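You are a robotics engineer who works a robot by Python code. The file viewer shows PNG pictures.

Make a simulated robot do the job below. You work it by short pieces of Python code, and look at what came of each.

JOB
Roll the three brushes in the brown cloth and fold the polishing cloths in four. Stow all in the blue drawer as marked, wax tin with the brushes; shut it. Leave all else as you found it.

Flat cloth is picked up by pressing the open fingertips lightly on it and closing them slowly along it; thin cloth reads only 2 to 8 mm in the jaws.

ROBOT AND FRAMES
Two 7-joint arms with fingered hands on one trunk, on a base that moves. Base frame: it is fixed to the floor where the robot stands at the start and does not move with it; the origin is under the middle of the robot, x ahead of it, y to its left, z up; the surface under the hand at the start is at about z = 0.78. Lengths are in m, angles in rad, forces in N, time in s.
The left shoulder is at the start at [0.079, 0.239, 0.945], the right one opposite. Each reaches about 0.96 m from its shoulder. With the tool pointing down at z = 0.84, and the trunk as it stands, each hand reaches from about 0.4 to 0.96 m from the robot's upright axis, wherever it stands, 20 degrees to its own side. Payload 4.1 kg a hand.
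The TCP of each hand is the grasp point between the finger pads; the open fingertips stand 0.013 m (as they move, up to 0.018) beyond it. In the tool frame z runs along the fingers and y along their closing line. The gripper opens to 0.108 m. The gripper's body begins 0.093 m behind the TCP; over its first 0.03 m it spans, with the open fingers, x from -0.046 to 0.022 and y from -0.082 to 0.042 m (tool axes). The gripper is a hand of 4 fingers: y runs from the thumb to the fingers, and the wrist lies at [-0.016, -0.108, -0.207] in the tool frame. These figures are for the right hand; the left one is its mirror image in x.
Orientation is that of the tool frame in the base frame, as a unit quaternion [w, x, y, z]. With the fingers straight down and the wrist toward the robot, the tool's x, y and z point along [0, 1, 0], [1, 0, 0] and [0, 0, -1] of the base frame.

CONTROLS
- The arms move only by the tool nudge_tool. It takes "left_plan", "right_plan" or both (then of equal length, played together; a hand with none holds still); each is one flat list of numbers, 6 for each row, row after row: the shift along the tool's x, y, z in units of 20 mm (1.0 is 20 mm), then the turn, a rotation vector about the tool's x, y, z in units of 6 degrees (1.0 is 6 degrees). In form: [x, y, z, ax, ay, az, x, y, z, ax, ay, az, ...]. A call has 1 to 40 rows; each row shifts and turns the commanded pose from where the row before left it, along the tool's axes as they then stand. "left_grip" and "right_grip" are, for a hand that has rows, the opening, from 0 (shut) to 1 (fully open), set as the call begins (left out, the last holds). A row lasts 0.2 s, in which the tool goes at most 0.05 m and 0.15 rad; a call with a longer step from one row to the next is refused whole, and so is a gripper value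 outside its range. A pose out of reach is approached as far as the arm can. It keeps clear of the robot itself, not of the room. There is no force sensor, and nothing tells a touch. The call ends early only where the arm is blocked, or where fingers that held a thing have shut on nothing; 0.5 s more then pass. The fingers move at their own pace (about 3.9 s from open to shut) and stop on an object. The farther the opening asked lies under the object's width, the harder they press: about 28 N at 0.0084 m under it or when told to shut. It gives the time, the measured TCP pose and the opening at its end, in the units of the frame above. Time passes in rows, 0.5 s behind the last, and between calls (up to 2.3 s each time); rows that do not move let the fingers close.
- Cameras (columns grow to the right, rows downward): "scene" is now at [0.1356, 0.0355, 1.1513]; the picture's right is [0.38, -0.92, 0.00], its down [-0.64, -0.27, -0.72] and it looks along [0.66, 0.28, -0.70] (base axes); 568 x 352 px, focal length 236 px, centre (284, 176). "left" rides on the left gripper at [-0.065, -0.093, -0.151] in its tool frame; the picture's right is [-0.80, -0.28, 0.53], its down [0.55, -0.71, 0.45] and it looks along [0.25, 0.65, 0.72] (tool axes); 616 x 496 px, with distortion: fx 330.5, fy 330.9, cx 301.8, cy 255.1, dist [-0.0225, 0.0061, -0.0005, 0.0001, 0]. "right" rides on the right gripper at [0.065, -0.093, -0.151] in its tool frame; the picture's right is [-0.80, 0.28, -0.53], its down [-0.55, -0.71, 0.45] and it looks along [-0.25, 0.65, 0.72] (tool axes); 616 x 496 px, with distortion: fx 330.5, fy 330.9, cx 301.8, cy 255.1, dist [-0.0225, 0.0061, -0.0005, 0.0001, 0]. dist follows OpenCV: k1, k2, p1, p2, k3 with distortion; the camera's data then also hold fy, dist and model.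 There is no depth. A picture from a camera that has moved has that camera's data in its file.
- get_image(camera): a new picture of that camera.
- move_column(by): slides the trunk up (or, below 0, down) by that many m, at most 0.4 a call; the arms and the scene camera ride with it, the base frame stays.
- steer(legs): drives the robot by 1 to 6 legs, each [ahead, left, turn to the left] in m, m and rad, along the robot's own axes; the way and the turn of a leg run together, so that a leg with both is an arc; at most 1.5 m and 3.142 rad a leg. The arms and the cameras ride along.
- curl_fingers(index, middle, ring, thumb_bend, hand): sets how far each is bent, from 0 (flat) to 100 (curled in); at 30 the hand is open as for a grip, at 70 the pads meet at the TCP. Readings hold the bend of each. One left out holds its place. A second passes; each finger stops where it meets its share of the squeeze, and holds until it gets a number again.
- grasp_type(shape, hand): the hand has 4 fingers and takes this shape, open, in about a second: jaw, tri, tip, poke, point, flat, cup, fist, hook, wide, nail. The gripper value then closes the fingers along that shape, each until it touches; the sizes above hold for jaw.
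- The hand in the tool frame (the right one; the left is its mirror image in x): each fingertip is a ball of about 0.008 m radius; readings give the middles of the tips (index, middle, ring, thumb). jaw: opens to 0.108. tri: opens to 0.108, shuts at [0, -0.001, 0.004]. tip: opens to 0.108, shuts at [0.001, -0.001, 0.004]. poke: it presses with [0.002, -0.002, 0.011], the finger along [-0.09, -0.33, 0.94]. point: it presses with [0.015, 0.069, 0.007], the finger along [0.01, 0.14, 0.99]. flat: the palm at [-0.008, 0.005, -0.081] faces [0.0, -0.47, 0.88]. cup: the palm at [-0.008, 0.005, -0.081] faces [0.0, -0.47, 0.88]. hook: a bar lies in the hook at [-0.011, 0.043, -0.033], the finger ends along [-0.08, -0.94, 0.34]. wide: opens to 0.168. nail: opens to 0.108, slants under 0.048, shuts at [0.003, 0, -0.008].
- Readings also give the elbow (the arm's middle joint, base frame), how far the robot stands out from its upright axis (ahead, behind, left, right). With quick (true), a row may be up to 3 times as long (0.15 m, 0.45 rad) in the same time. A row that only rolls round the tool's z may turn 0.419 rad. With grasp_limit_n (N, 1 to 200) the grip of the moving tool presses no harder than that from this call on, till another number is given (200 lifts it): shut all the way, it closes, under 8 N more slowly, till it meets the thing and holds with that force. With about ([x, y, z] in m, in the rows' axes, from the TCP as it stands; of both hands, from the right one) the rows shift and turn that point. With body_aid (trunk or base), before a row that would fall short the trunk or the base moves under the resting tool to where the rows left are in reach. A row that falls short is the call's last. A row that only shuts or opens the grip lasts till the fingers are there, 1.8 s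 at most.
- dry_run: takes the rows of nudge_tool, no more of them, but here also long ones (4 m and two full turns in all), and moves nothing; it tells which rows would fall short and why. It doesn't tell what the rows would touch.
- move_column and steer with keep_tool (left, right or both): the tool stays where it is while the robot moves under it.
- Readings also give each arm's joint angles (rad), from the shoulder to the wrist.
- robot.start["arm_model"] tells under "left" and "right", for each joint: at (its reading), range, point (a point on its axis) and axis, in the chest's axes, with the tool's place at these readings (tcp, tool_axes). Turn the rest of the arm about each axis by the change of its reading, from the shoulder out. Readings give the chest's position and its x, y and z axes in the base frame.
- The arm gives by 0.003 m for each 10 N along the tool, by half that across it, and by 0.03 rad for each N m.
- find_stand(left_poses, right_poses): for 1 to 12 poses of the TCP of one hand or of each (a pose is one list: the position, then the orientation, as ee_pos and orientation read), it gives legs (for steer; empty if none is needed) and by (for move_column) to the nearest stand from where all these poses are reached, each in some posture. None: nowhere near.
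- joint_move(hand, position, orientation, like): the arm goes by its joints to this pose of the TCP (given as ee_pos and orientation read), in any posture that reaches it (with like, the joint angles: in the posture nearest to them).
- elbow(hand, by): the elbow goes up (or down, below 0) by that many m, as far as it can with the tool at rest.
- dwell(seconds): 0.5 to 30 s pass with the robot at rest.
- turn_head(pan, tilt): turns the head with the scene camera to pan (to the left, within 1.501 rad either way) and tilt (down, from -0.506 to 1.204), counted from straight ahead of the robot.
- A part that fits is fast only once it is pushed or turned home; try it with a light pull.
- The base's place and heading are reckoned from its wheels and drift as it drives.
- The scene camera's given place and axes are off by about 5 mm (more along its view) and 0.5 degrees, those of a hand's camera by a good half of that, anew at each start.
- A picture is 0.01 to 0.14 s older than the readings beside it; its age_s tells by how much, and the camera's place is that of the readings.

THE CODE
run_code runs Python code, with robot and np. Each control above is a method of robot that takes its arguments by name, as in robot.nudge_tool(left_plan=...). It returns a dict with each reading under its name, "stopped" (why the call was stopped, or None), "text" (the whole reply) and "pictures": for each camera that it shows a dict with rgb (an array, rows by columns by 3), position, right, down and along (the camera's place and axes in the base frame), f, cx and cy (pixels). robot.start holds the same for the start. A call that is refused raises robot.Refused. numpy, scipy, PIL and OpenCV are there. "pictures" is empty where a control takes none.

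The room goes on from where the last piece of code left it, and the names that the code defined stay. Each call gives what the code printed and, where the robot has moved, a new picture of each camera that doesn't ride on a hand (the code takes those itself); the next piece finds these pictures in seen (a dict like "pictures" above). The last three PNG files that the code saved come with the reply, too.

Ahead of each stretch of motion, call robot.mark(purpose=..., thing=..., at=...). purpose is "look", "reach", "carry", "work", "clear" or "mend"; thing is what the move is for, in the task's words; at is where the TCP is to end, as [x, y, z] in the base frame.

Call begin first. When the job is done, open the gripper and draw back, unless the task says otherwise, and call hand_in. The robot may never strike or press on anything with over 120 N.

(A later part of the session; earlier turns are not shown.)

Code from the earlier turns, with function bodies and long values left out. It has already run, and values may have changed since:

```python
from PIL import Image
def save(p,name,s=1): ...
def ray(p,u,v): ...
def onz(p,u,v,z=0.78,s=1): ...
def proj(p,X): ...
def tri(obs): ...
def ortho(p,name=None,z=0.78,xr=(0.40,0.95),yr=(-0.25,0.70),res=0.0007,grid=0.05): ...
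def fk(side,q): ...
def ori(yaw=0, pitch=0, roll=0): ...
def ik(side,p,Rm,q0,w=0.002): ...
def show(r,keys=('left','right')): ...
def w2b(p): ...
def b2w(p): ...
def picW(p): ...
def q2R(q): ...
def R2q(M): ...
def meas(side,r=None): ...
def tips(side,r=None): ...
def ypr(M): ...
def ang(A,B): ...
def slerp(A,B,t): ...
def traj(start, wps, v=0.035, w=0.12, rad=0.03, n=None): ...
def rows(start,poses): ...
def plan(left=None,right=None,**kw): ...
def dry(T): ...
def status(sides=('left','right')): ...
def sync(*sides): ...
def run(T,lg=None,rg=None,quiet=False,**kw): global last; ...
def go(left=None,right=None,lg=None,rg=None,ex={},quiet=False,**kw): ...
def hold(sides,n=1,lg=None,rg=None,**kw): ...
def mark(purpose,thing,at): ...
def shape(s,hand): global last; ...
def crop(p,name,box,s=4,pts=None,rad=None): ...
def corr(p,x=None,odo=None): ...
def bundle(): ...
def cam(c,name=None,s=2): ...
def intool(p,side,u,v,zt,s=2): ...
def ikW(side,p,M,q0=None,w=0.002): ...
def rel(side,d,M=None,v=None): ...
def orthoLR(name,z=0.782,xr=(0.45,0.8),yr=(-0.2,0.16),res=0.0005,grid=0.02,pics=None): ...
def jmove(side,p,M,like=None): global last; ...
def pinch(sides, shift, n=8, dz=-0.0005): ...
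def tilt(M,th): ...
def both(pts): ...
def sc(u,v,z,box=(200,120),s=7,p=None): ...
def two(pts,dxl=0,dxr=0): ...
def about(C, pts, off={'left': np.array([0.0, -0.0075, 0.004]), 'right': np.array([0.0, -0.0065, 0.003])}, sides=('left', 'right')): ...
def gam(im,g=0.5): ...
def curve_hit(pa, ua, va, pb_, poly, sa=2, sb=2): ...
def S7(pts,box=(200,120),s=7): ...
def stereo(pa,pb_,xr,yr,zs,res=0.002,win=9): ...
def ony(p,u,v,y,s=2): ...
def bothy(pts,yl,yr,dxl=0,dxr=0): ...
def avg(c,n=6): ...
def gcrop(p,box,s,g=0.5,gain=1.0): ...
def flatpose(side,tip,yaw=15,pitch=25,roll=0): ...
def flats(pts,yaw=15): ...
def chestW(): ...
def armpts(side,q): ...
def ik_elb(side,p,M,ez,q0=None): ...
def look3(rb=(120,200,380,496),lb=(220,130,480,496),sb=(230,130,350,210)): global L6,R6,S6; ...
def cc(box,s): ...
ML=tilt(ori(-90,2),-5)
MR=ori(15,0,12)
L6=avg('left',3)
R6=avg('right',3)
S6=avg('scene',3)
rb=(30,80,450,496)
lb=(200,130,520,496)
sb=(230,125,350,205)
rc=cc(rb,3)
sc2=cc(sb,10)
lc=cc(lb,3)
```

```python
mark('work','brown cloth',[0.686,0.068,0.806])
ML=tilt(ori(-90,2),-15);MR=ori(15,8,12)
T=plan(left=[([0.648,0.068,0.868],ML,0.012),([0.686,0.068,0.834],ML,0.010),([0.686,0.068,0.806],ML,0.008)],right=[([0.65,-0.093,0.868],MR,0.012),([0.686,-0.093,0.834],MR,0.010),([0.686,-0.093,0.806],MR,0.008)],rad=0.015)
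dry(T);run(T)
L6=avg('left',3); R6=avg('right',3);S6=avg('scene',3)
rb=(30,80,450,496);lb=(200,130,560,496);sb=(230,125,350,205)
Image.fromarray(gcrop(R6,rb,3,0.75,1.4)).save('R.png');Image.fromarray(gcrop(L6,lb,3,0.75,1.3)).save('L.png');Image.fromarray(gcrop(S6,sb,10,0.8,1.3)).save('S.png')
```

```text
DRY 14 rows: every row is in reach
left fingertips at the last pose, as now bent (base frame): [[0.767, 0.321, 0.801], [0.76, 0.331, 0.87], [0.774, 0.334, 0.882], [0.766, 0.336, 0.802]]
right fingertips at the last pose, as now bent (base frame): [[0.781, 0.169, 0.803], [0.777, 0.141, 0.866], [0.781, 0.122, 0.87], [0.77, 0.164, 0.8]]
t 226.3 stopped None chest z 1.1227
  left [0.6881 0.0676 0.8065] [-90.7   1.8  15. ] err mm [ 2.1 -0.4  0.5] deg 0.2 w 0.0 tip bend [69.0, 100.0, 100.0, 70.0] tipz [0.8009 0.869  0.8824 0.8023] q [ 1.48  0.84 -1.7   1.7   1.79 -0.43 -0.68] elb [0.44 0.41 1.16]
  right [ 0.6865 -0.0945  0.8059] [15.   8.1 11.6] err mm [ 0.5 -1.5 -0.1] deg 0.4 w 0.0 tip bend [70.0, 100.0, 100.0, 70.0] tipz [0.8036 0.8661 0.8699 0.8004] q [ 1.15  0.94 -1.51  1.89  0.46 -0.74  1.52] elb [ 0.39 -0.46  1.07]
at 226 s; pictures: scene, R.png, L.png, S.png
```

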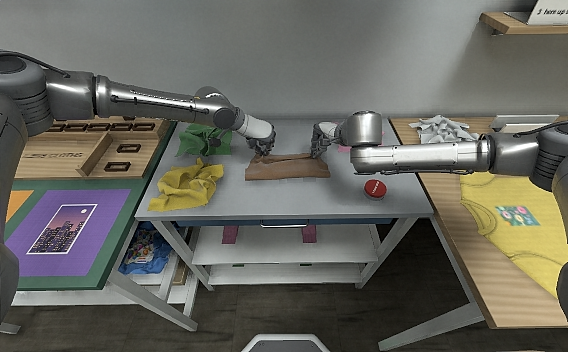

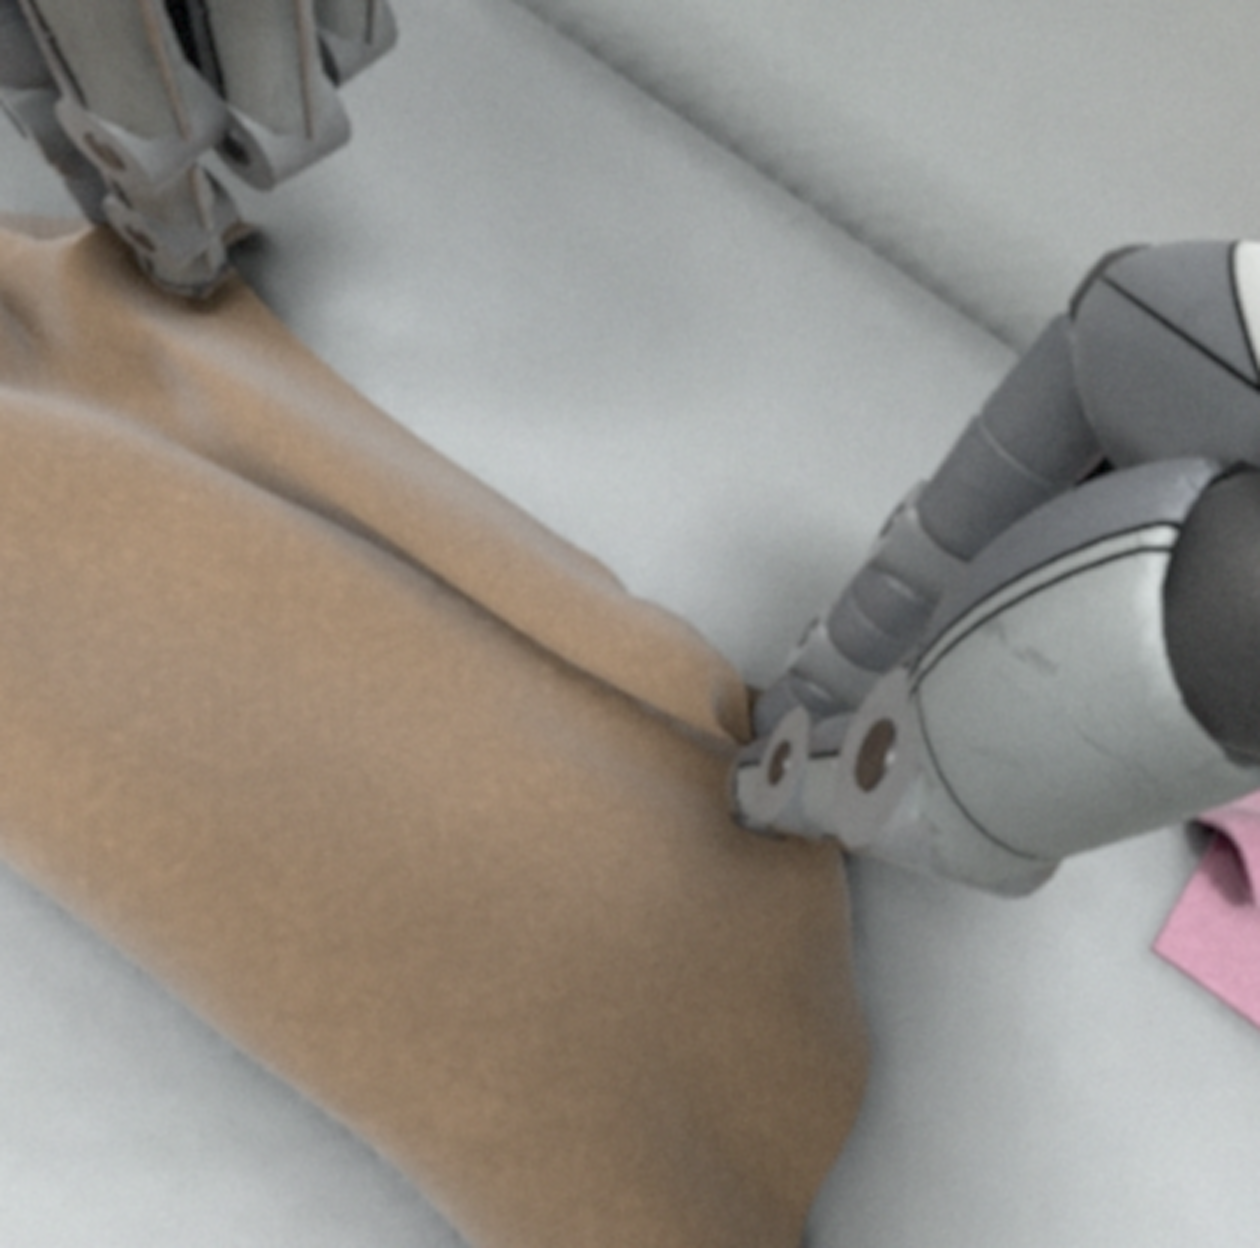

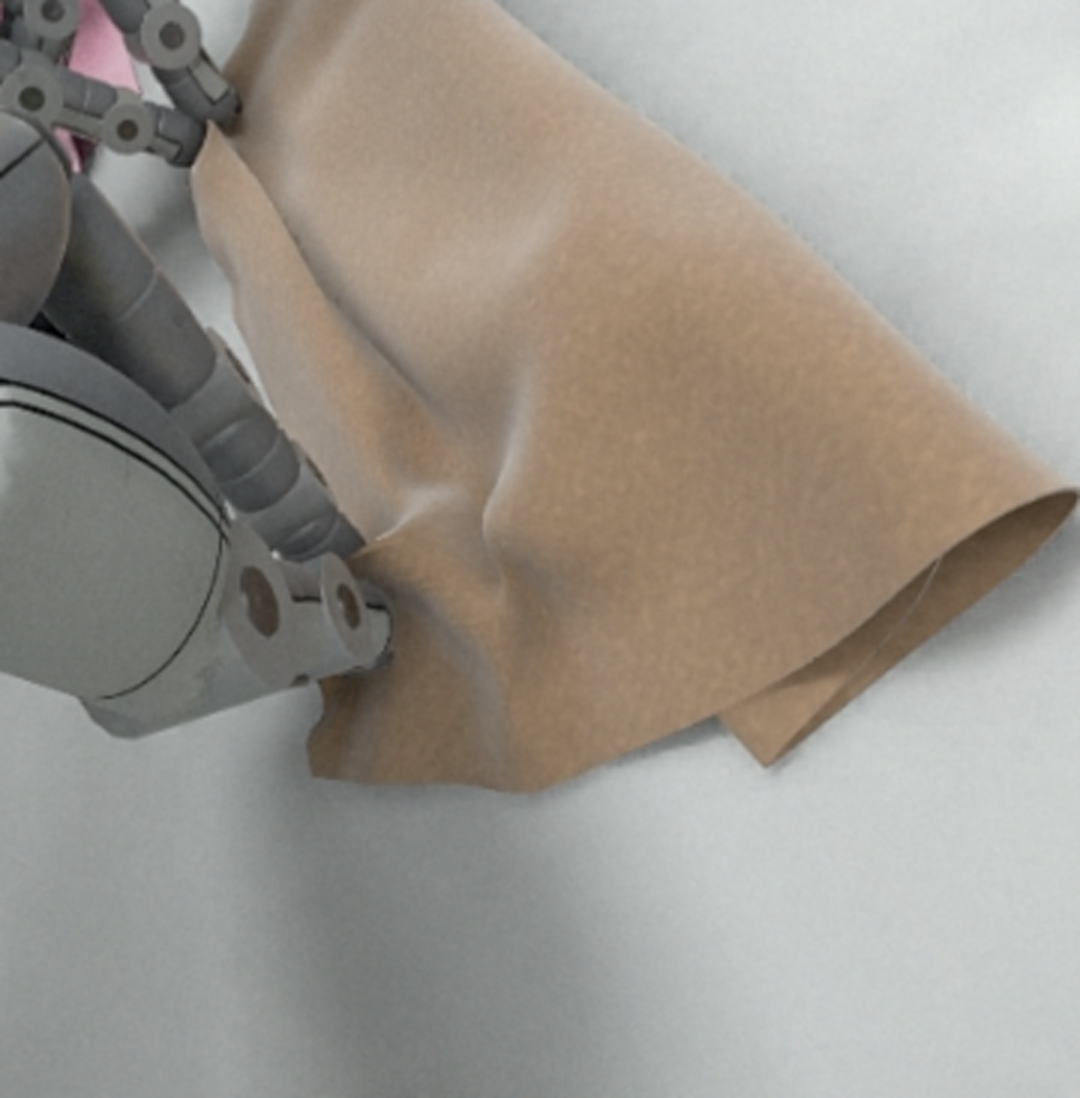

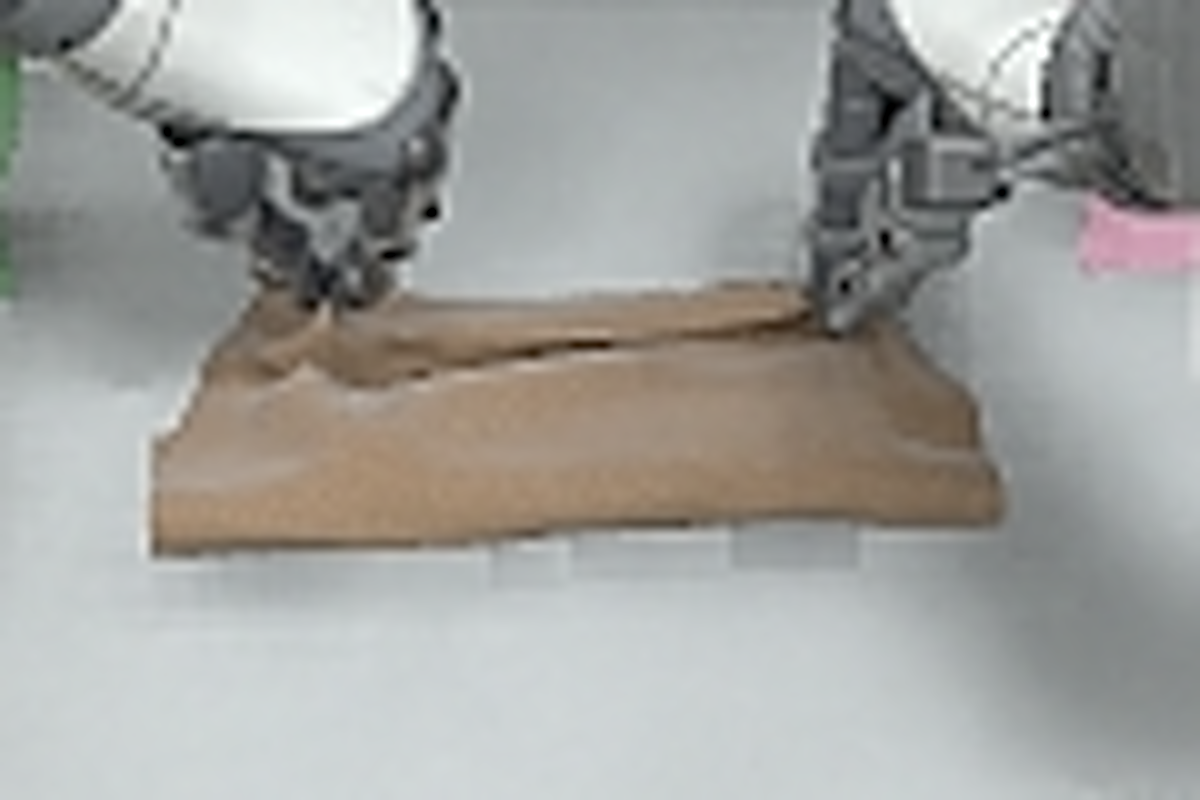

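```python
rc=cc(rb,3);sc2=cc(sb,10);lc=cc(lb,3)
print('near fold L',tri([(L6,*lc(1078,490),1),(S6,*sc2(153,555),1)]),'far fold L',onz(L6,*lc(767,768),0.783).round(4),'inner edge',ony(L6,*lc(940,555),0.115,1).round(4))
for u,v in [(153,555),(400,545),(620,528),(850,520),(1000,522)]: print([onz(S6,*sc2(u,v),z).round(3) for z in (0.786,)])
for u,v in [(305,368),(400,390),(600,350),(780,338)]: print('ridge',[onz(S6,*sc2(u,v),z).round(3) for z in (0.80,0.81)])
print('ridge L',tri([(L6,*lc(487,520),1),(S6,*sc2(305,368),1)]))
orthoLR('O.png',z=0.797,xr=(0.55,0.75),yr=(-0.17,0.15),res=0.0004,grid=0.02)
```

```text
near fold L (array([0.5892, 0.1216, 0.7857]), [0.0009, 0.0009]) far fold L [0.6424 0.1285 0.783 ] inner edge [0.6078 0.115  0.7755]
[array([0.588, 0.122, 0.786])]
[array([0.591, 0.048, 0.786])]
[array([ 0.597, -0.019,  0.786])]
[array([ 0.599, -0.089,  0.786])]
[array([ 0.598, -0.135,  0.786])]
ridge [array([0.653, 0.079, 0.8  ]), array([0.643, 0.078, 0.81 ])]
ridge [array([0.643, 0.049, 0.8  ]), array([0.633, 0.048, 0.81 ])]
ridge [array([ 0.66 , -0.014,  0.8  ]), array([ 0.65 , -0.014,  0.81 ])]
ridge [array([ 0.664, -0.071,  0.8  ]), array([ 0.654, -0.07 ,  0.81 ])]
ridge L (array([0.6555, 0.079 , 0.7985]), [0.0008, 0.0008])
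at 226 s; pictures: O.png
```

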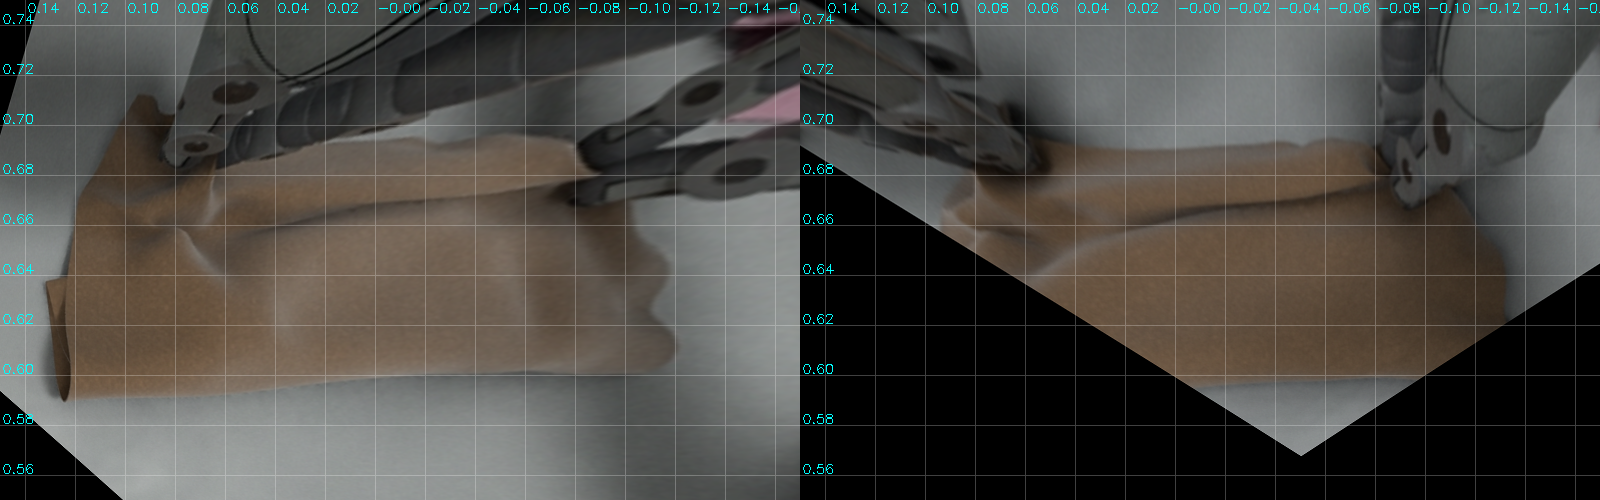

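```python
mark('work','brown cloth',[0.708,0.07,0.802])
run(plan(left=[([0.708,0.071,0.802],None,0.007)],right=[([0.697,-0.094,0.802],None,0.007)]),quiet=True)
mark('clear','brown cloth',[0.70,0.10,0.87])
hold(['left','right'],3,lg=0.25,rg=0.25,quiet=True)
run(plan(left=[([0.713,0.073,0.825],None,0.012),([0.66,0.16,0.90],ori(-80,0),0.03)],right=[([0.70,-0.094,0.825],None,0.012),([0.65,-0.05,0.875],ori(5,0,3),0.025)],rad=0.015))
L6=avg('left',3); R6=avg('right',3);S6=avg('scene',3)
rb=(30,80,450,496);lb=(200,130,560,496);sb=(230,125,350,205)
Image.fromarray(gcrop(R6,rb,3,0.75,1.4)).save('R.png');Image.fromarray(gcrop(L6,lb,3,0.75,1.3)).save('L.png')
orthoLR('O.png',z=0.79,xr=(0.55,0.77),yr=(-0.17,0.15),res=0.0004,grid=0.02)
```

```text
t 231.5 stopped None chest z 1.1222
  left [0.6614 0.1602 0.9002] [-80.1  -0.1   0.1] err mm [1.4 0.2 0.2] deg 0.2 w 0.0275 tip bend [59.0, 93.0, 95.0, 60.0] tipz [0.8959 0.9516 0.9603 0.897 ] q [ 1.56  1.06 -1.57  1.72  2.12 -0.77 -0.66] elb [0.39 0.47 1.21]
  right [ 0.6496 -0.0498  0.8754] [5.  0.1 2.9] err mm [-0.4  0.2  0.4] deg 0.1 w 0.0278 tip bend [59.0, 93.0, 95.0, 59.0] tipz [0.8707 0.926  0.9339 0.8721] q [ 1.42  0.84 -1.54  2.04  0.76 -1.21  1.66] elb [ 0.43 -0.41  1.14]
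at 232 s; pictures: scene, R.png, L.png, O.png
```

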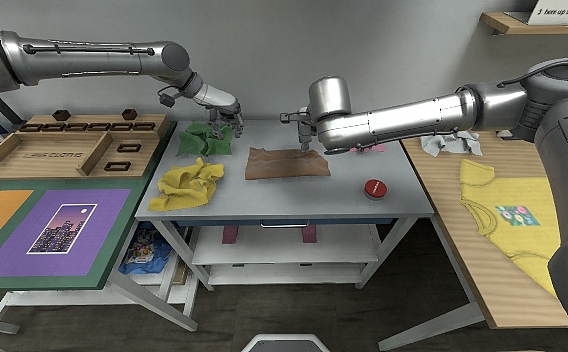

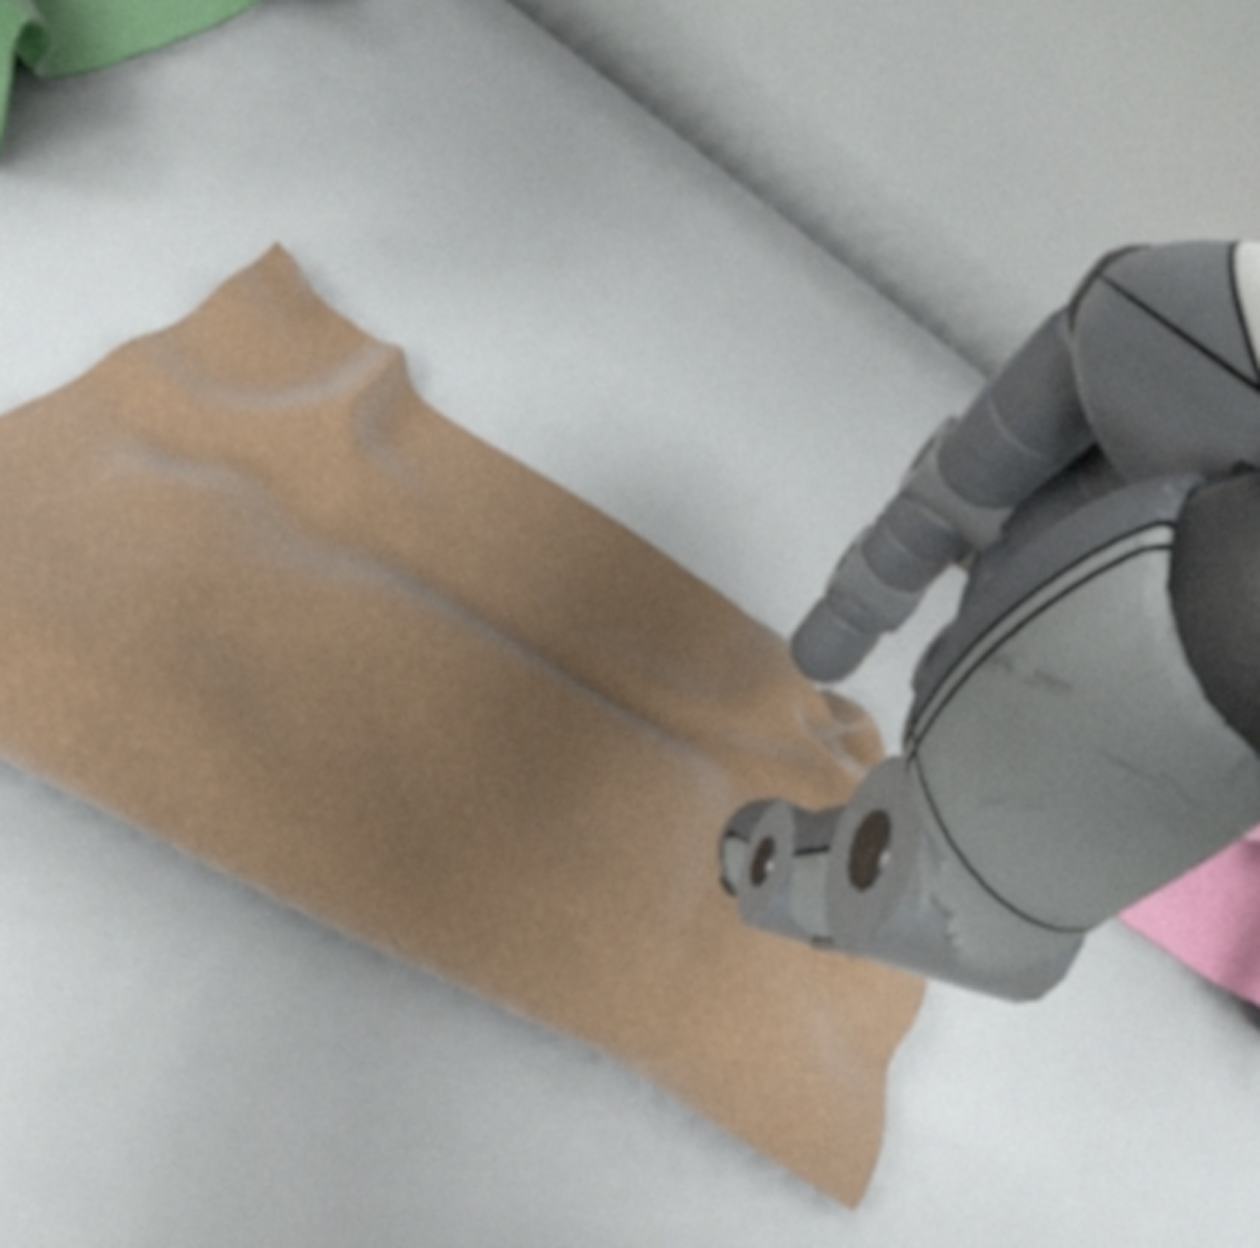

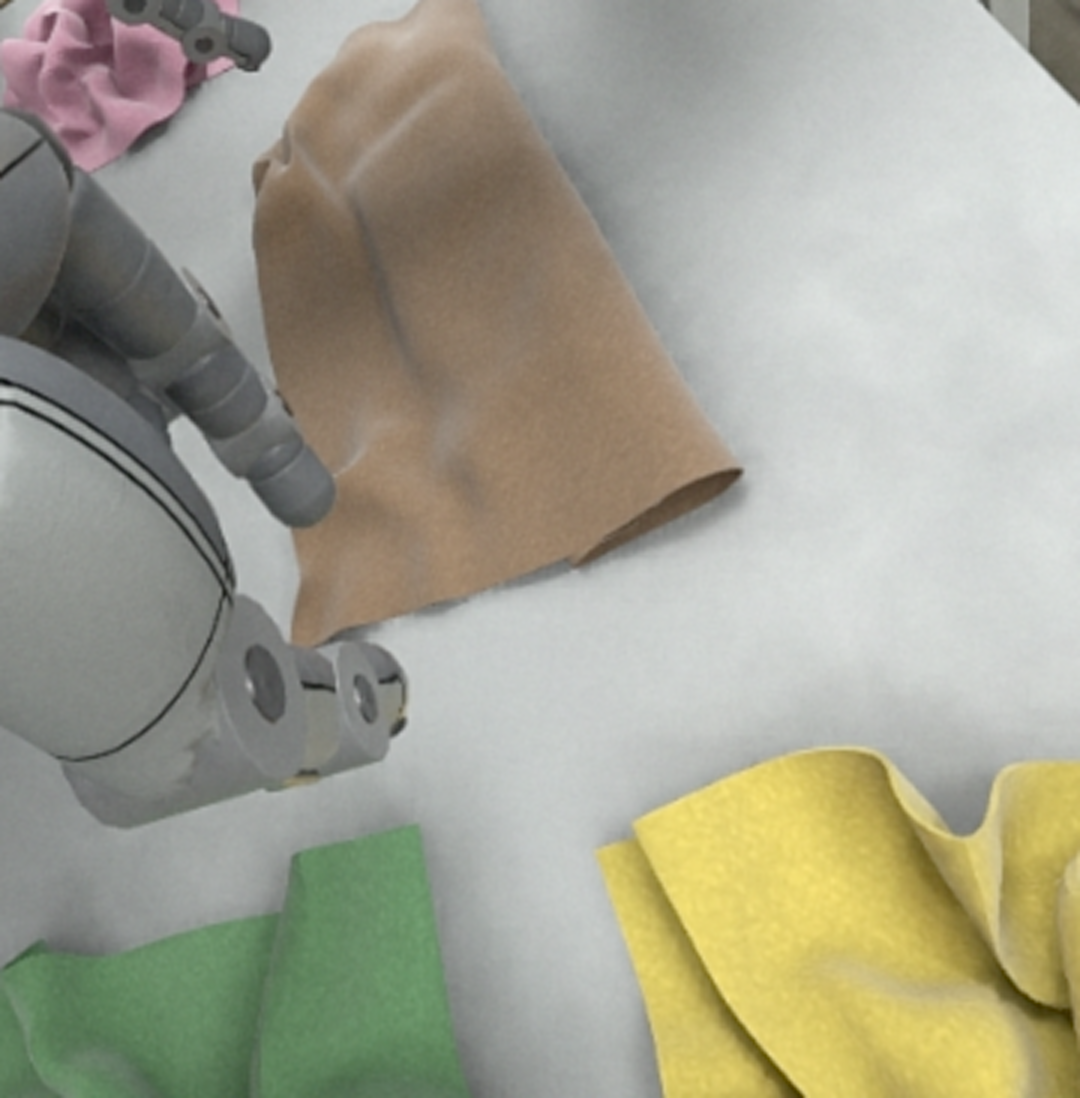

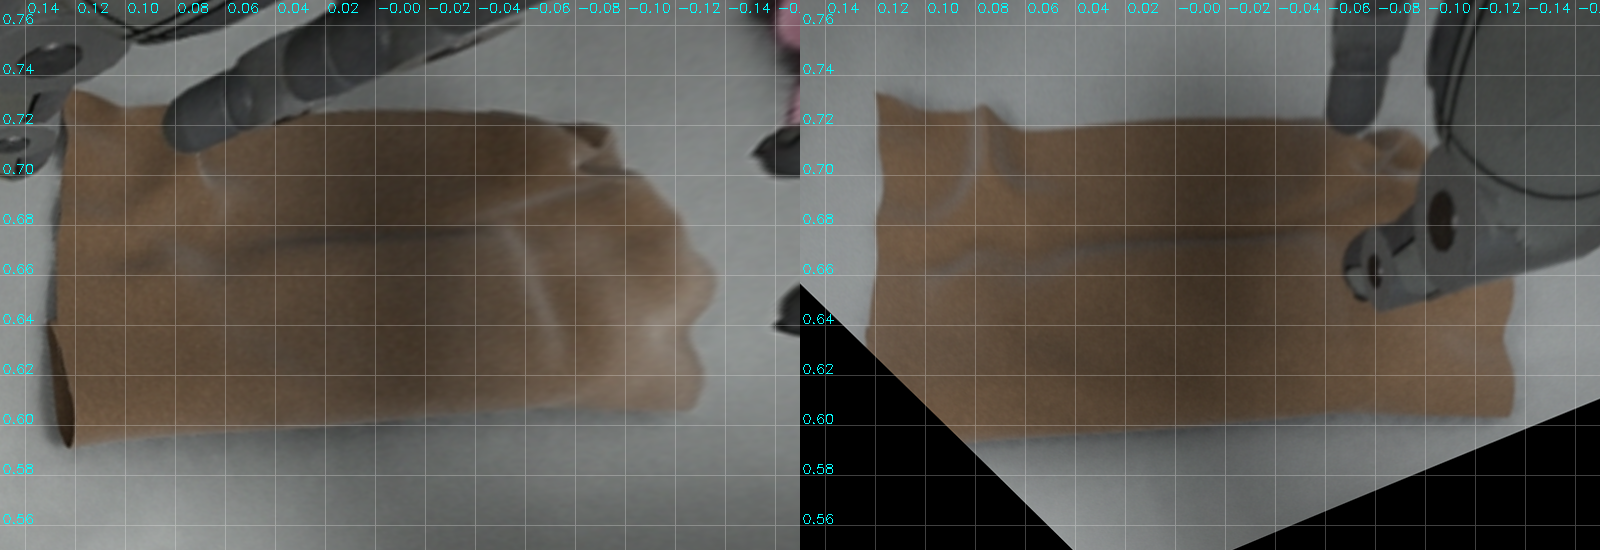

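```python
shape('jaw','right')
mark('reach','brown cloth with the brushes',[0.634,-0.002,0.795])
MR=ori(2.5,0,0)
run(plan(right=[([0.634,-0.002,0.83],MR,0.015)],n=6),rg=0.76)
print(tips('right').round(4))
R6=cam('right','R.png',2);L6=cam('left','L.png',2)
```

```text
right jaw 0.1005 [31.0, 36.0, 36.0, 32.0] [[0.0073, 0.061, 0.0036], [-0.0115, 0.0542, 0.0057], [-0.0295, 0.0545, 0.002], [-0.007, -0.0597, 0.0013]]
t 234.3 stopped None chest z 1.1249
  right [ 0.6347 -0.0022  0.8302] [ 2.4  0.2 -0.4] err mm [ 0.7 -0.2  0.2] deg 0.5 w 0.0829 jaw bend [40.0, 39.0, 39.0, 40.0] tipz [0.8253 0.8268 0.8306 0.8269] q [ 1.39  0.66 -1.6   1.97  0.69 -1.33  1.77] elb [ 0.46 -0.35  1.11]
[[ 0.6819  0.0092  0.8253]
 [ 0.6837 -0.0099  0.8268]
 [ 0.6857 -0.0264  0.8306]
 [ 0.5865 -0.0095  0.8269]]
at 234 s; pictures: scene, R.png, L.png
```

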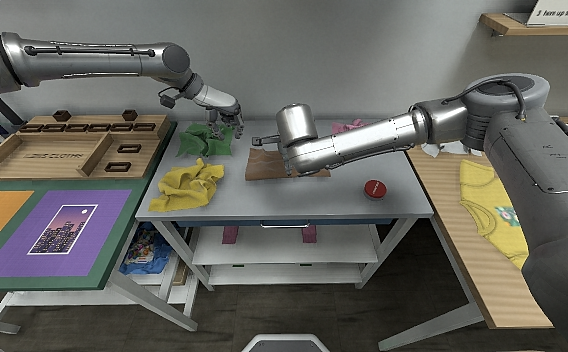

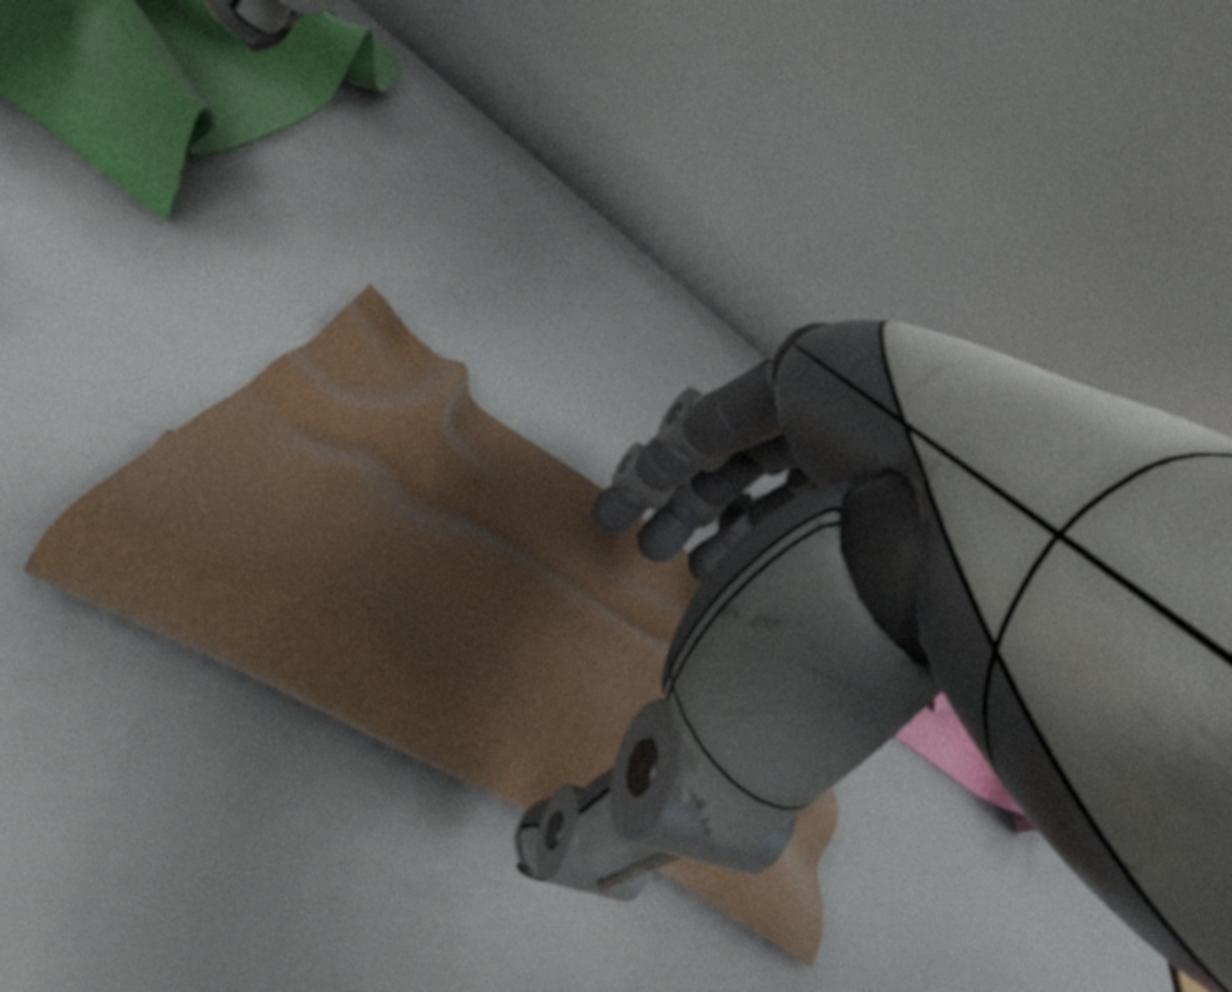

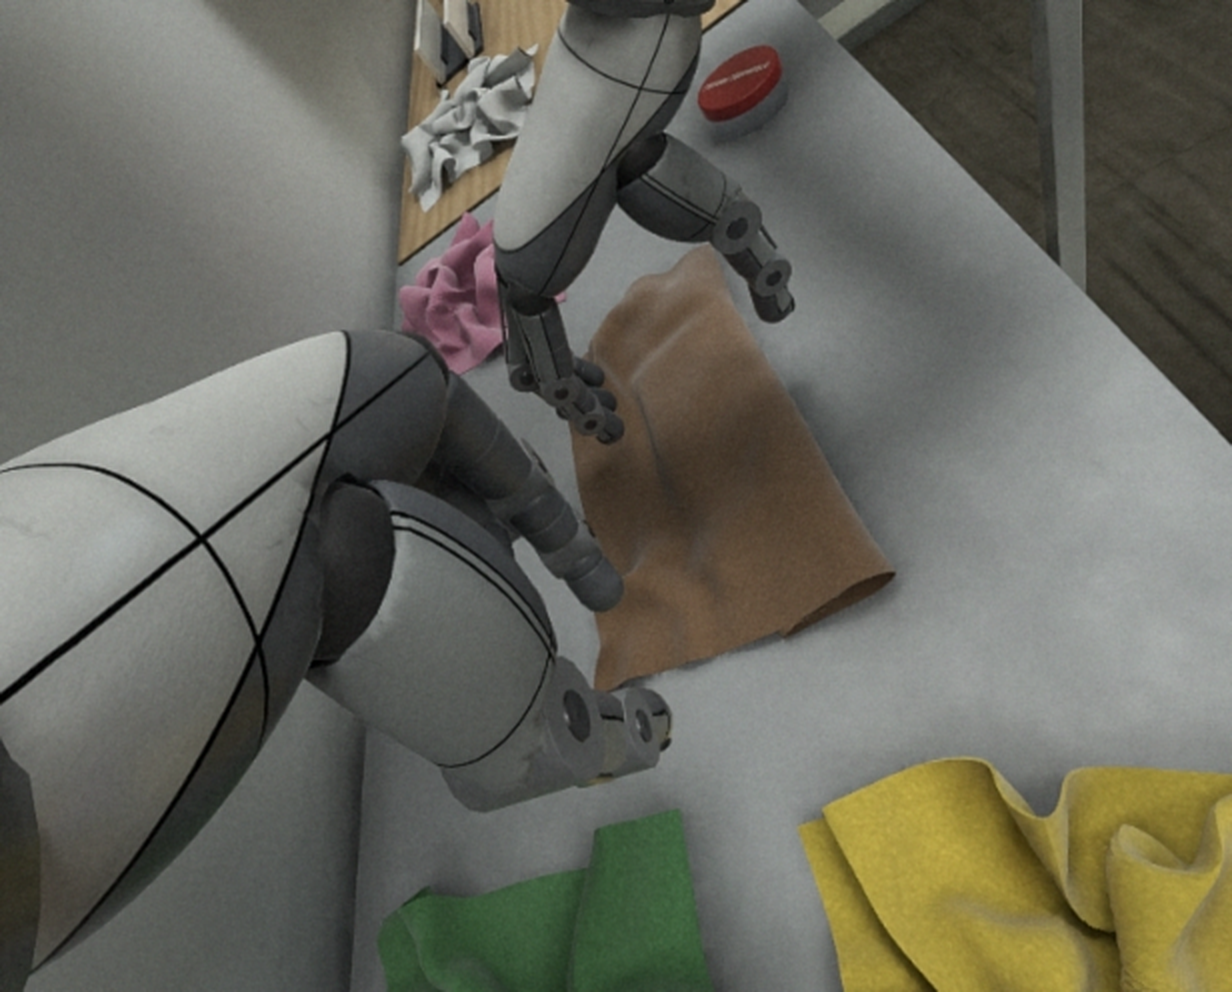

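```python
MR=ori(2.5,1,-2)
run(plan(right=[([0.633,-0.002,0.805],MR,0.012),([0.633,-0.002,0.7938],MR,0.006)],rad=0),quiet=True)
mark('work','brown cloth with the brushes',[0.633,-0.002,0.794])
hold(['right'],12,rg=0.28,grasp_limit_n=8)
print(tips('right').round(4))
R6=cam('right','R.png',2);L6=avg('left',3);Image.fromarray(gcrop(L6,(260,100,480,370),5,0.75,1.3)).save('L.png')
```

```text
t 239.8 stopped None chest z 1.1227
  right [ 0.6335 -0.0031  0.7941] [ 2.4  1.2 -2.2] err mm [ 0.5 -1.1  0.3] deg 0.3 w 0.0269 jaw bend [61.0, 62.0, 65.0, 60.0] tipz [0.7901 0.7909 0.7956 0.79  ] q [ 1.36  0.62 -1.66  1.94  0.62 -1.33  1.79] elb [ 0.46 -0.34  1.09]
[[ 0.6537  0.0065  0.7901]
 [ 0.6534 -0.0118  0.7909]
 [ 0.6504 -0.0295  0.7956]
 [ 0.6116 -0.0054  0.79  ]]
at 240 s; pictures: scene, R.png, L.png
```

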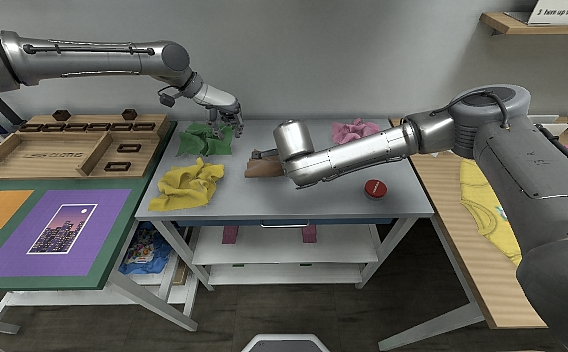

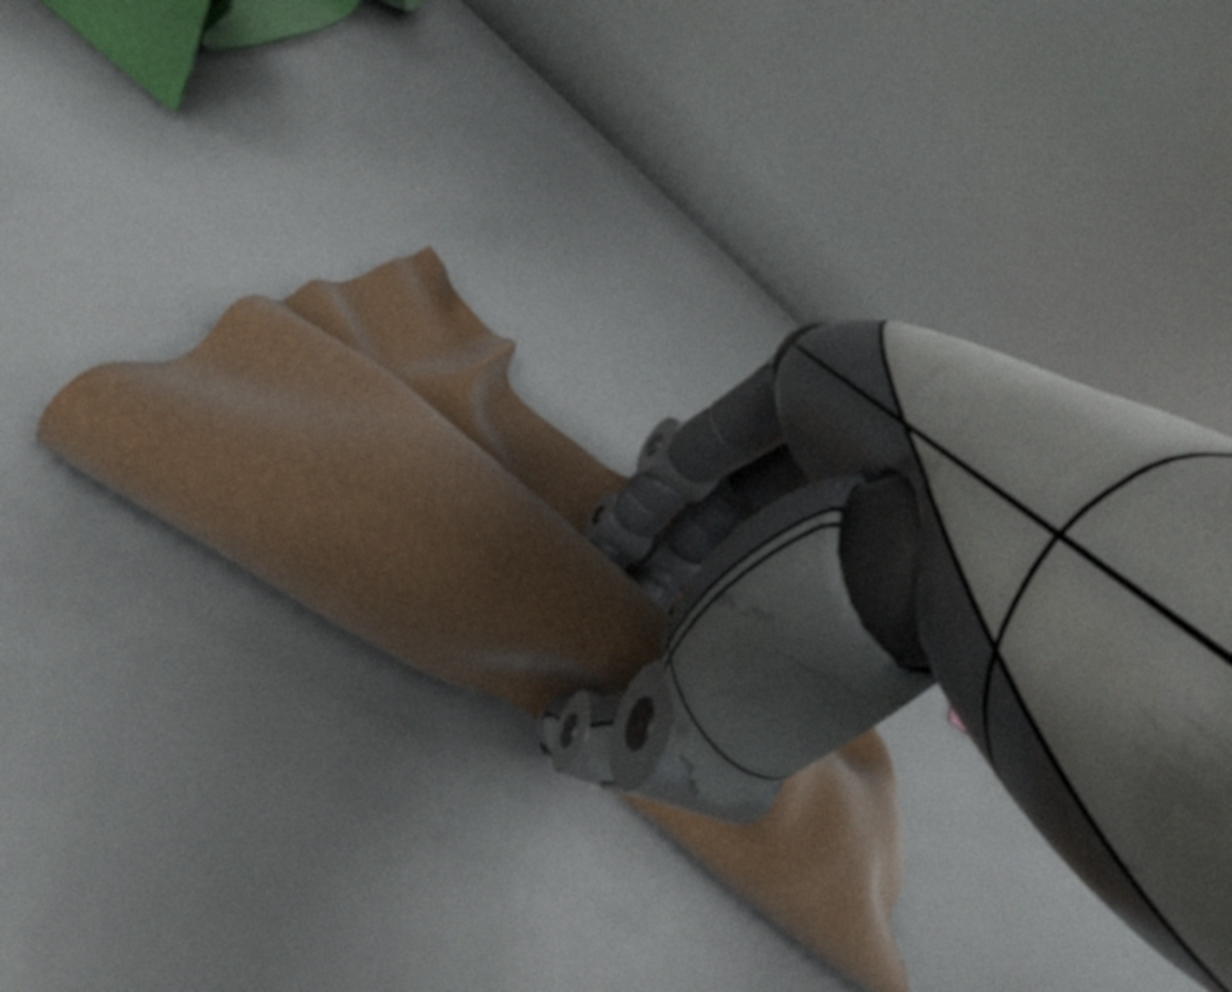

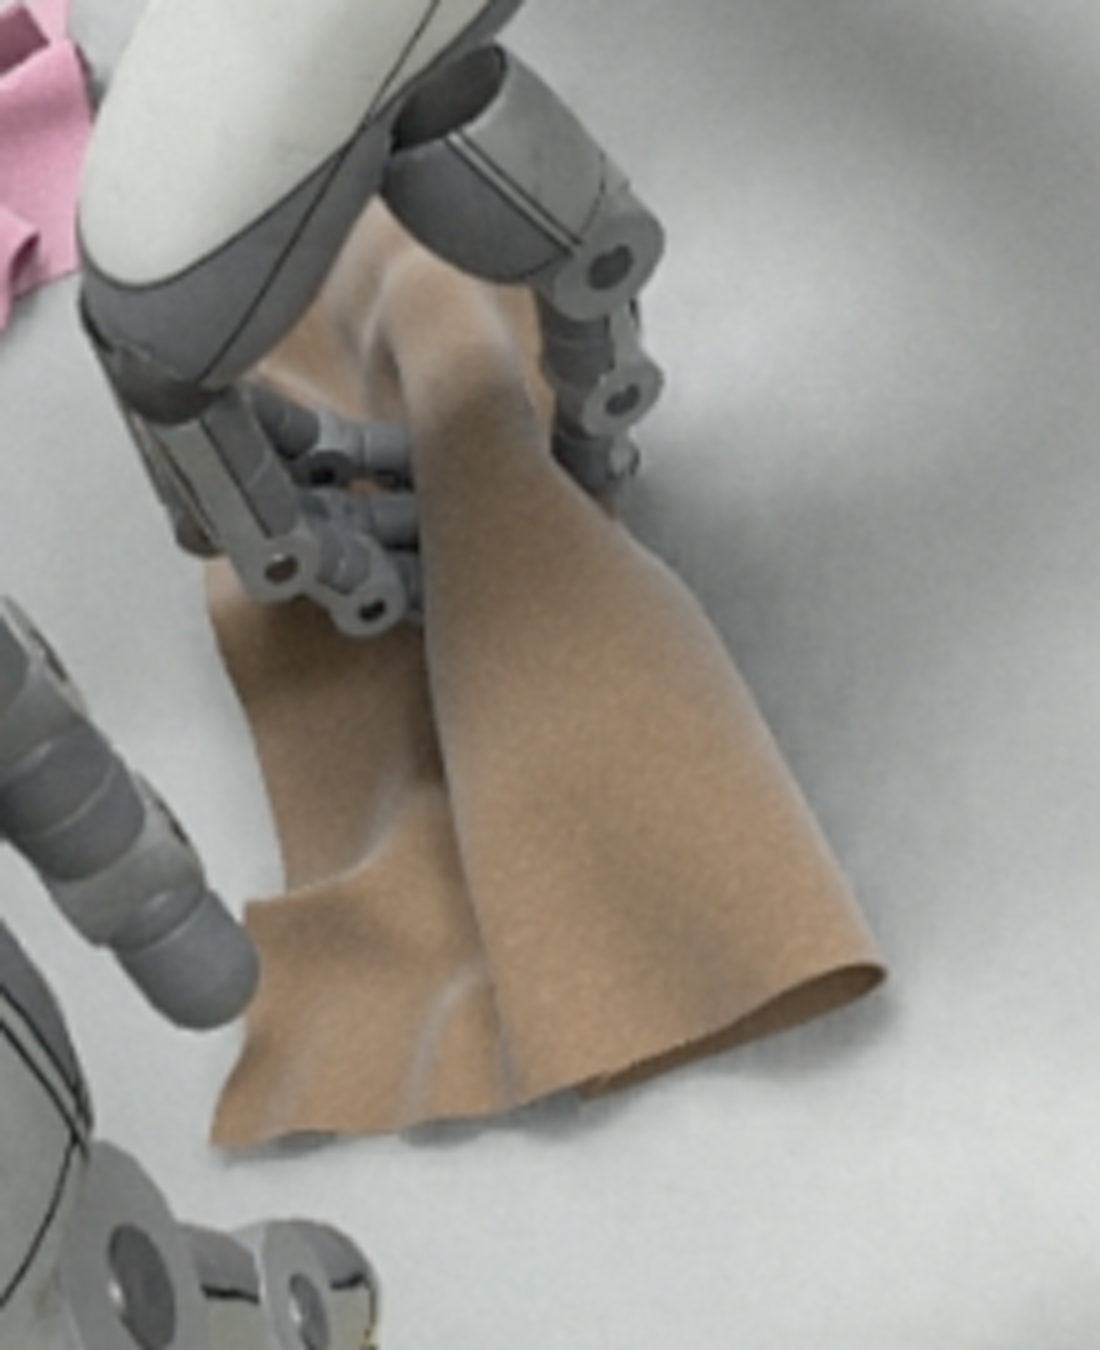

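```python
hold(['right'],5,rg=0.1,grasp_limit_n=8)
print(tips('right').round(4))
R6=cam('right','R.png',2);L6=avg('left',3);Image.fromarray(gcrop(L6,(260,100,480,370),5,0.75,1.3)).save('L.png')
```

```text
t 241.6 stopped None chest z 1.1227
  right [ 0.634  -0.0028  0.7968] [ 2.4  1.3 -2.4] err mm [ 1.  -0.8  3. ] deg 0.5 w 0.024 jaw bend [62.0, 63.0, 65.0, 60.0] tipz [0.7926 0.7935 0.7974 0.7935] q [ 1.36  0.62 -1.65  1.94  0.62 -1.33  1.79] elb [ 0.46 -0.34  1.09]
[[ 0.6525  0.0072  0.7926]
 [ 0.6527 -0.0116  0.7935]
 [ 0.6494 -0.0291  0.7974]
 [ 0.6146 -0.0047  0.7935]]
at 242 s; pictures: scene, R.png, L.png
```

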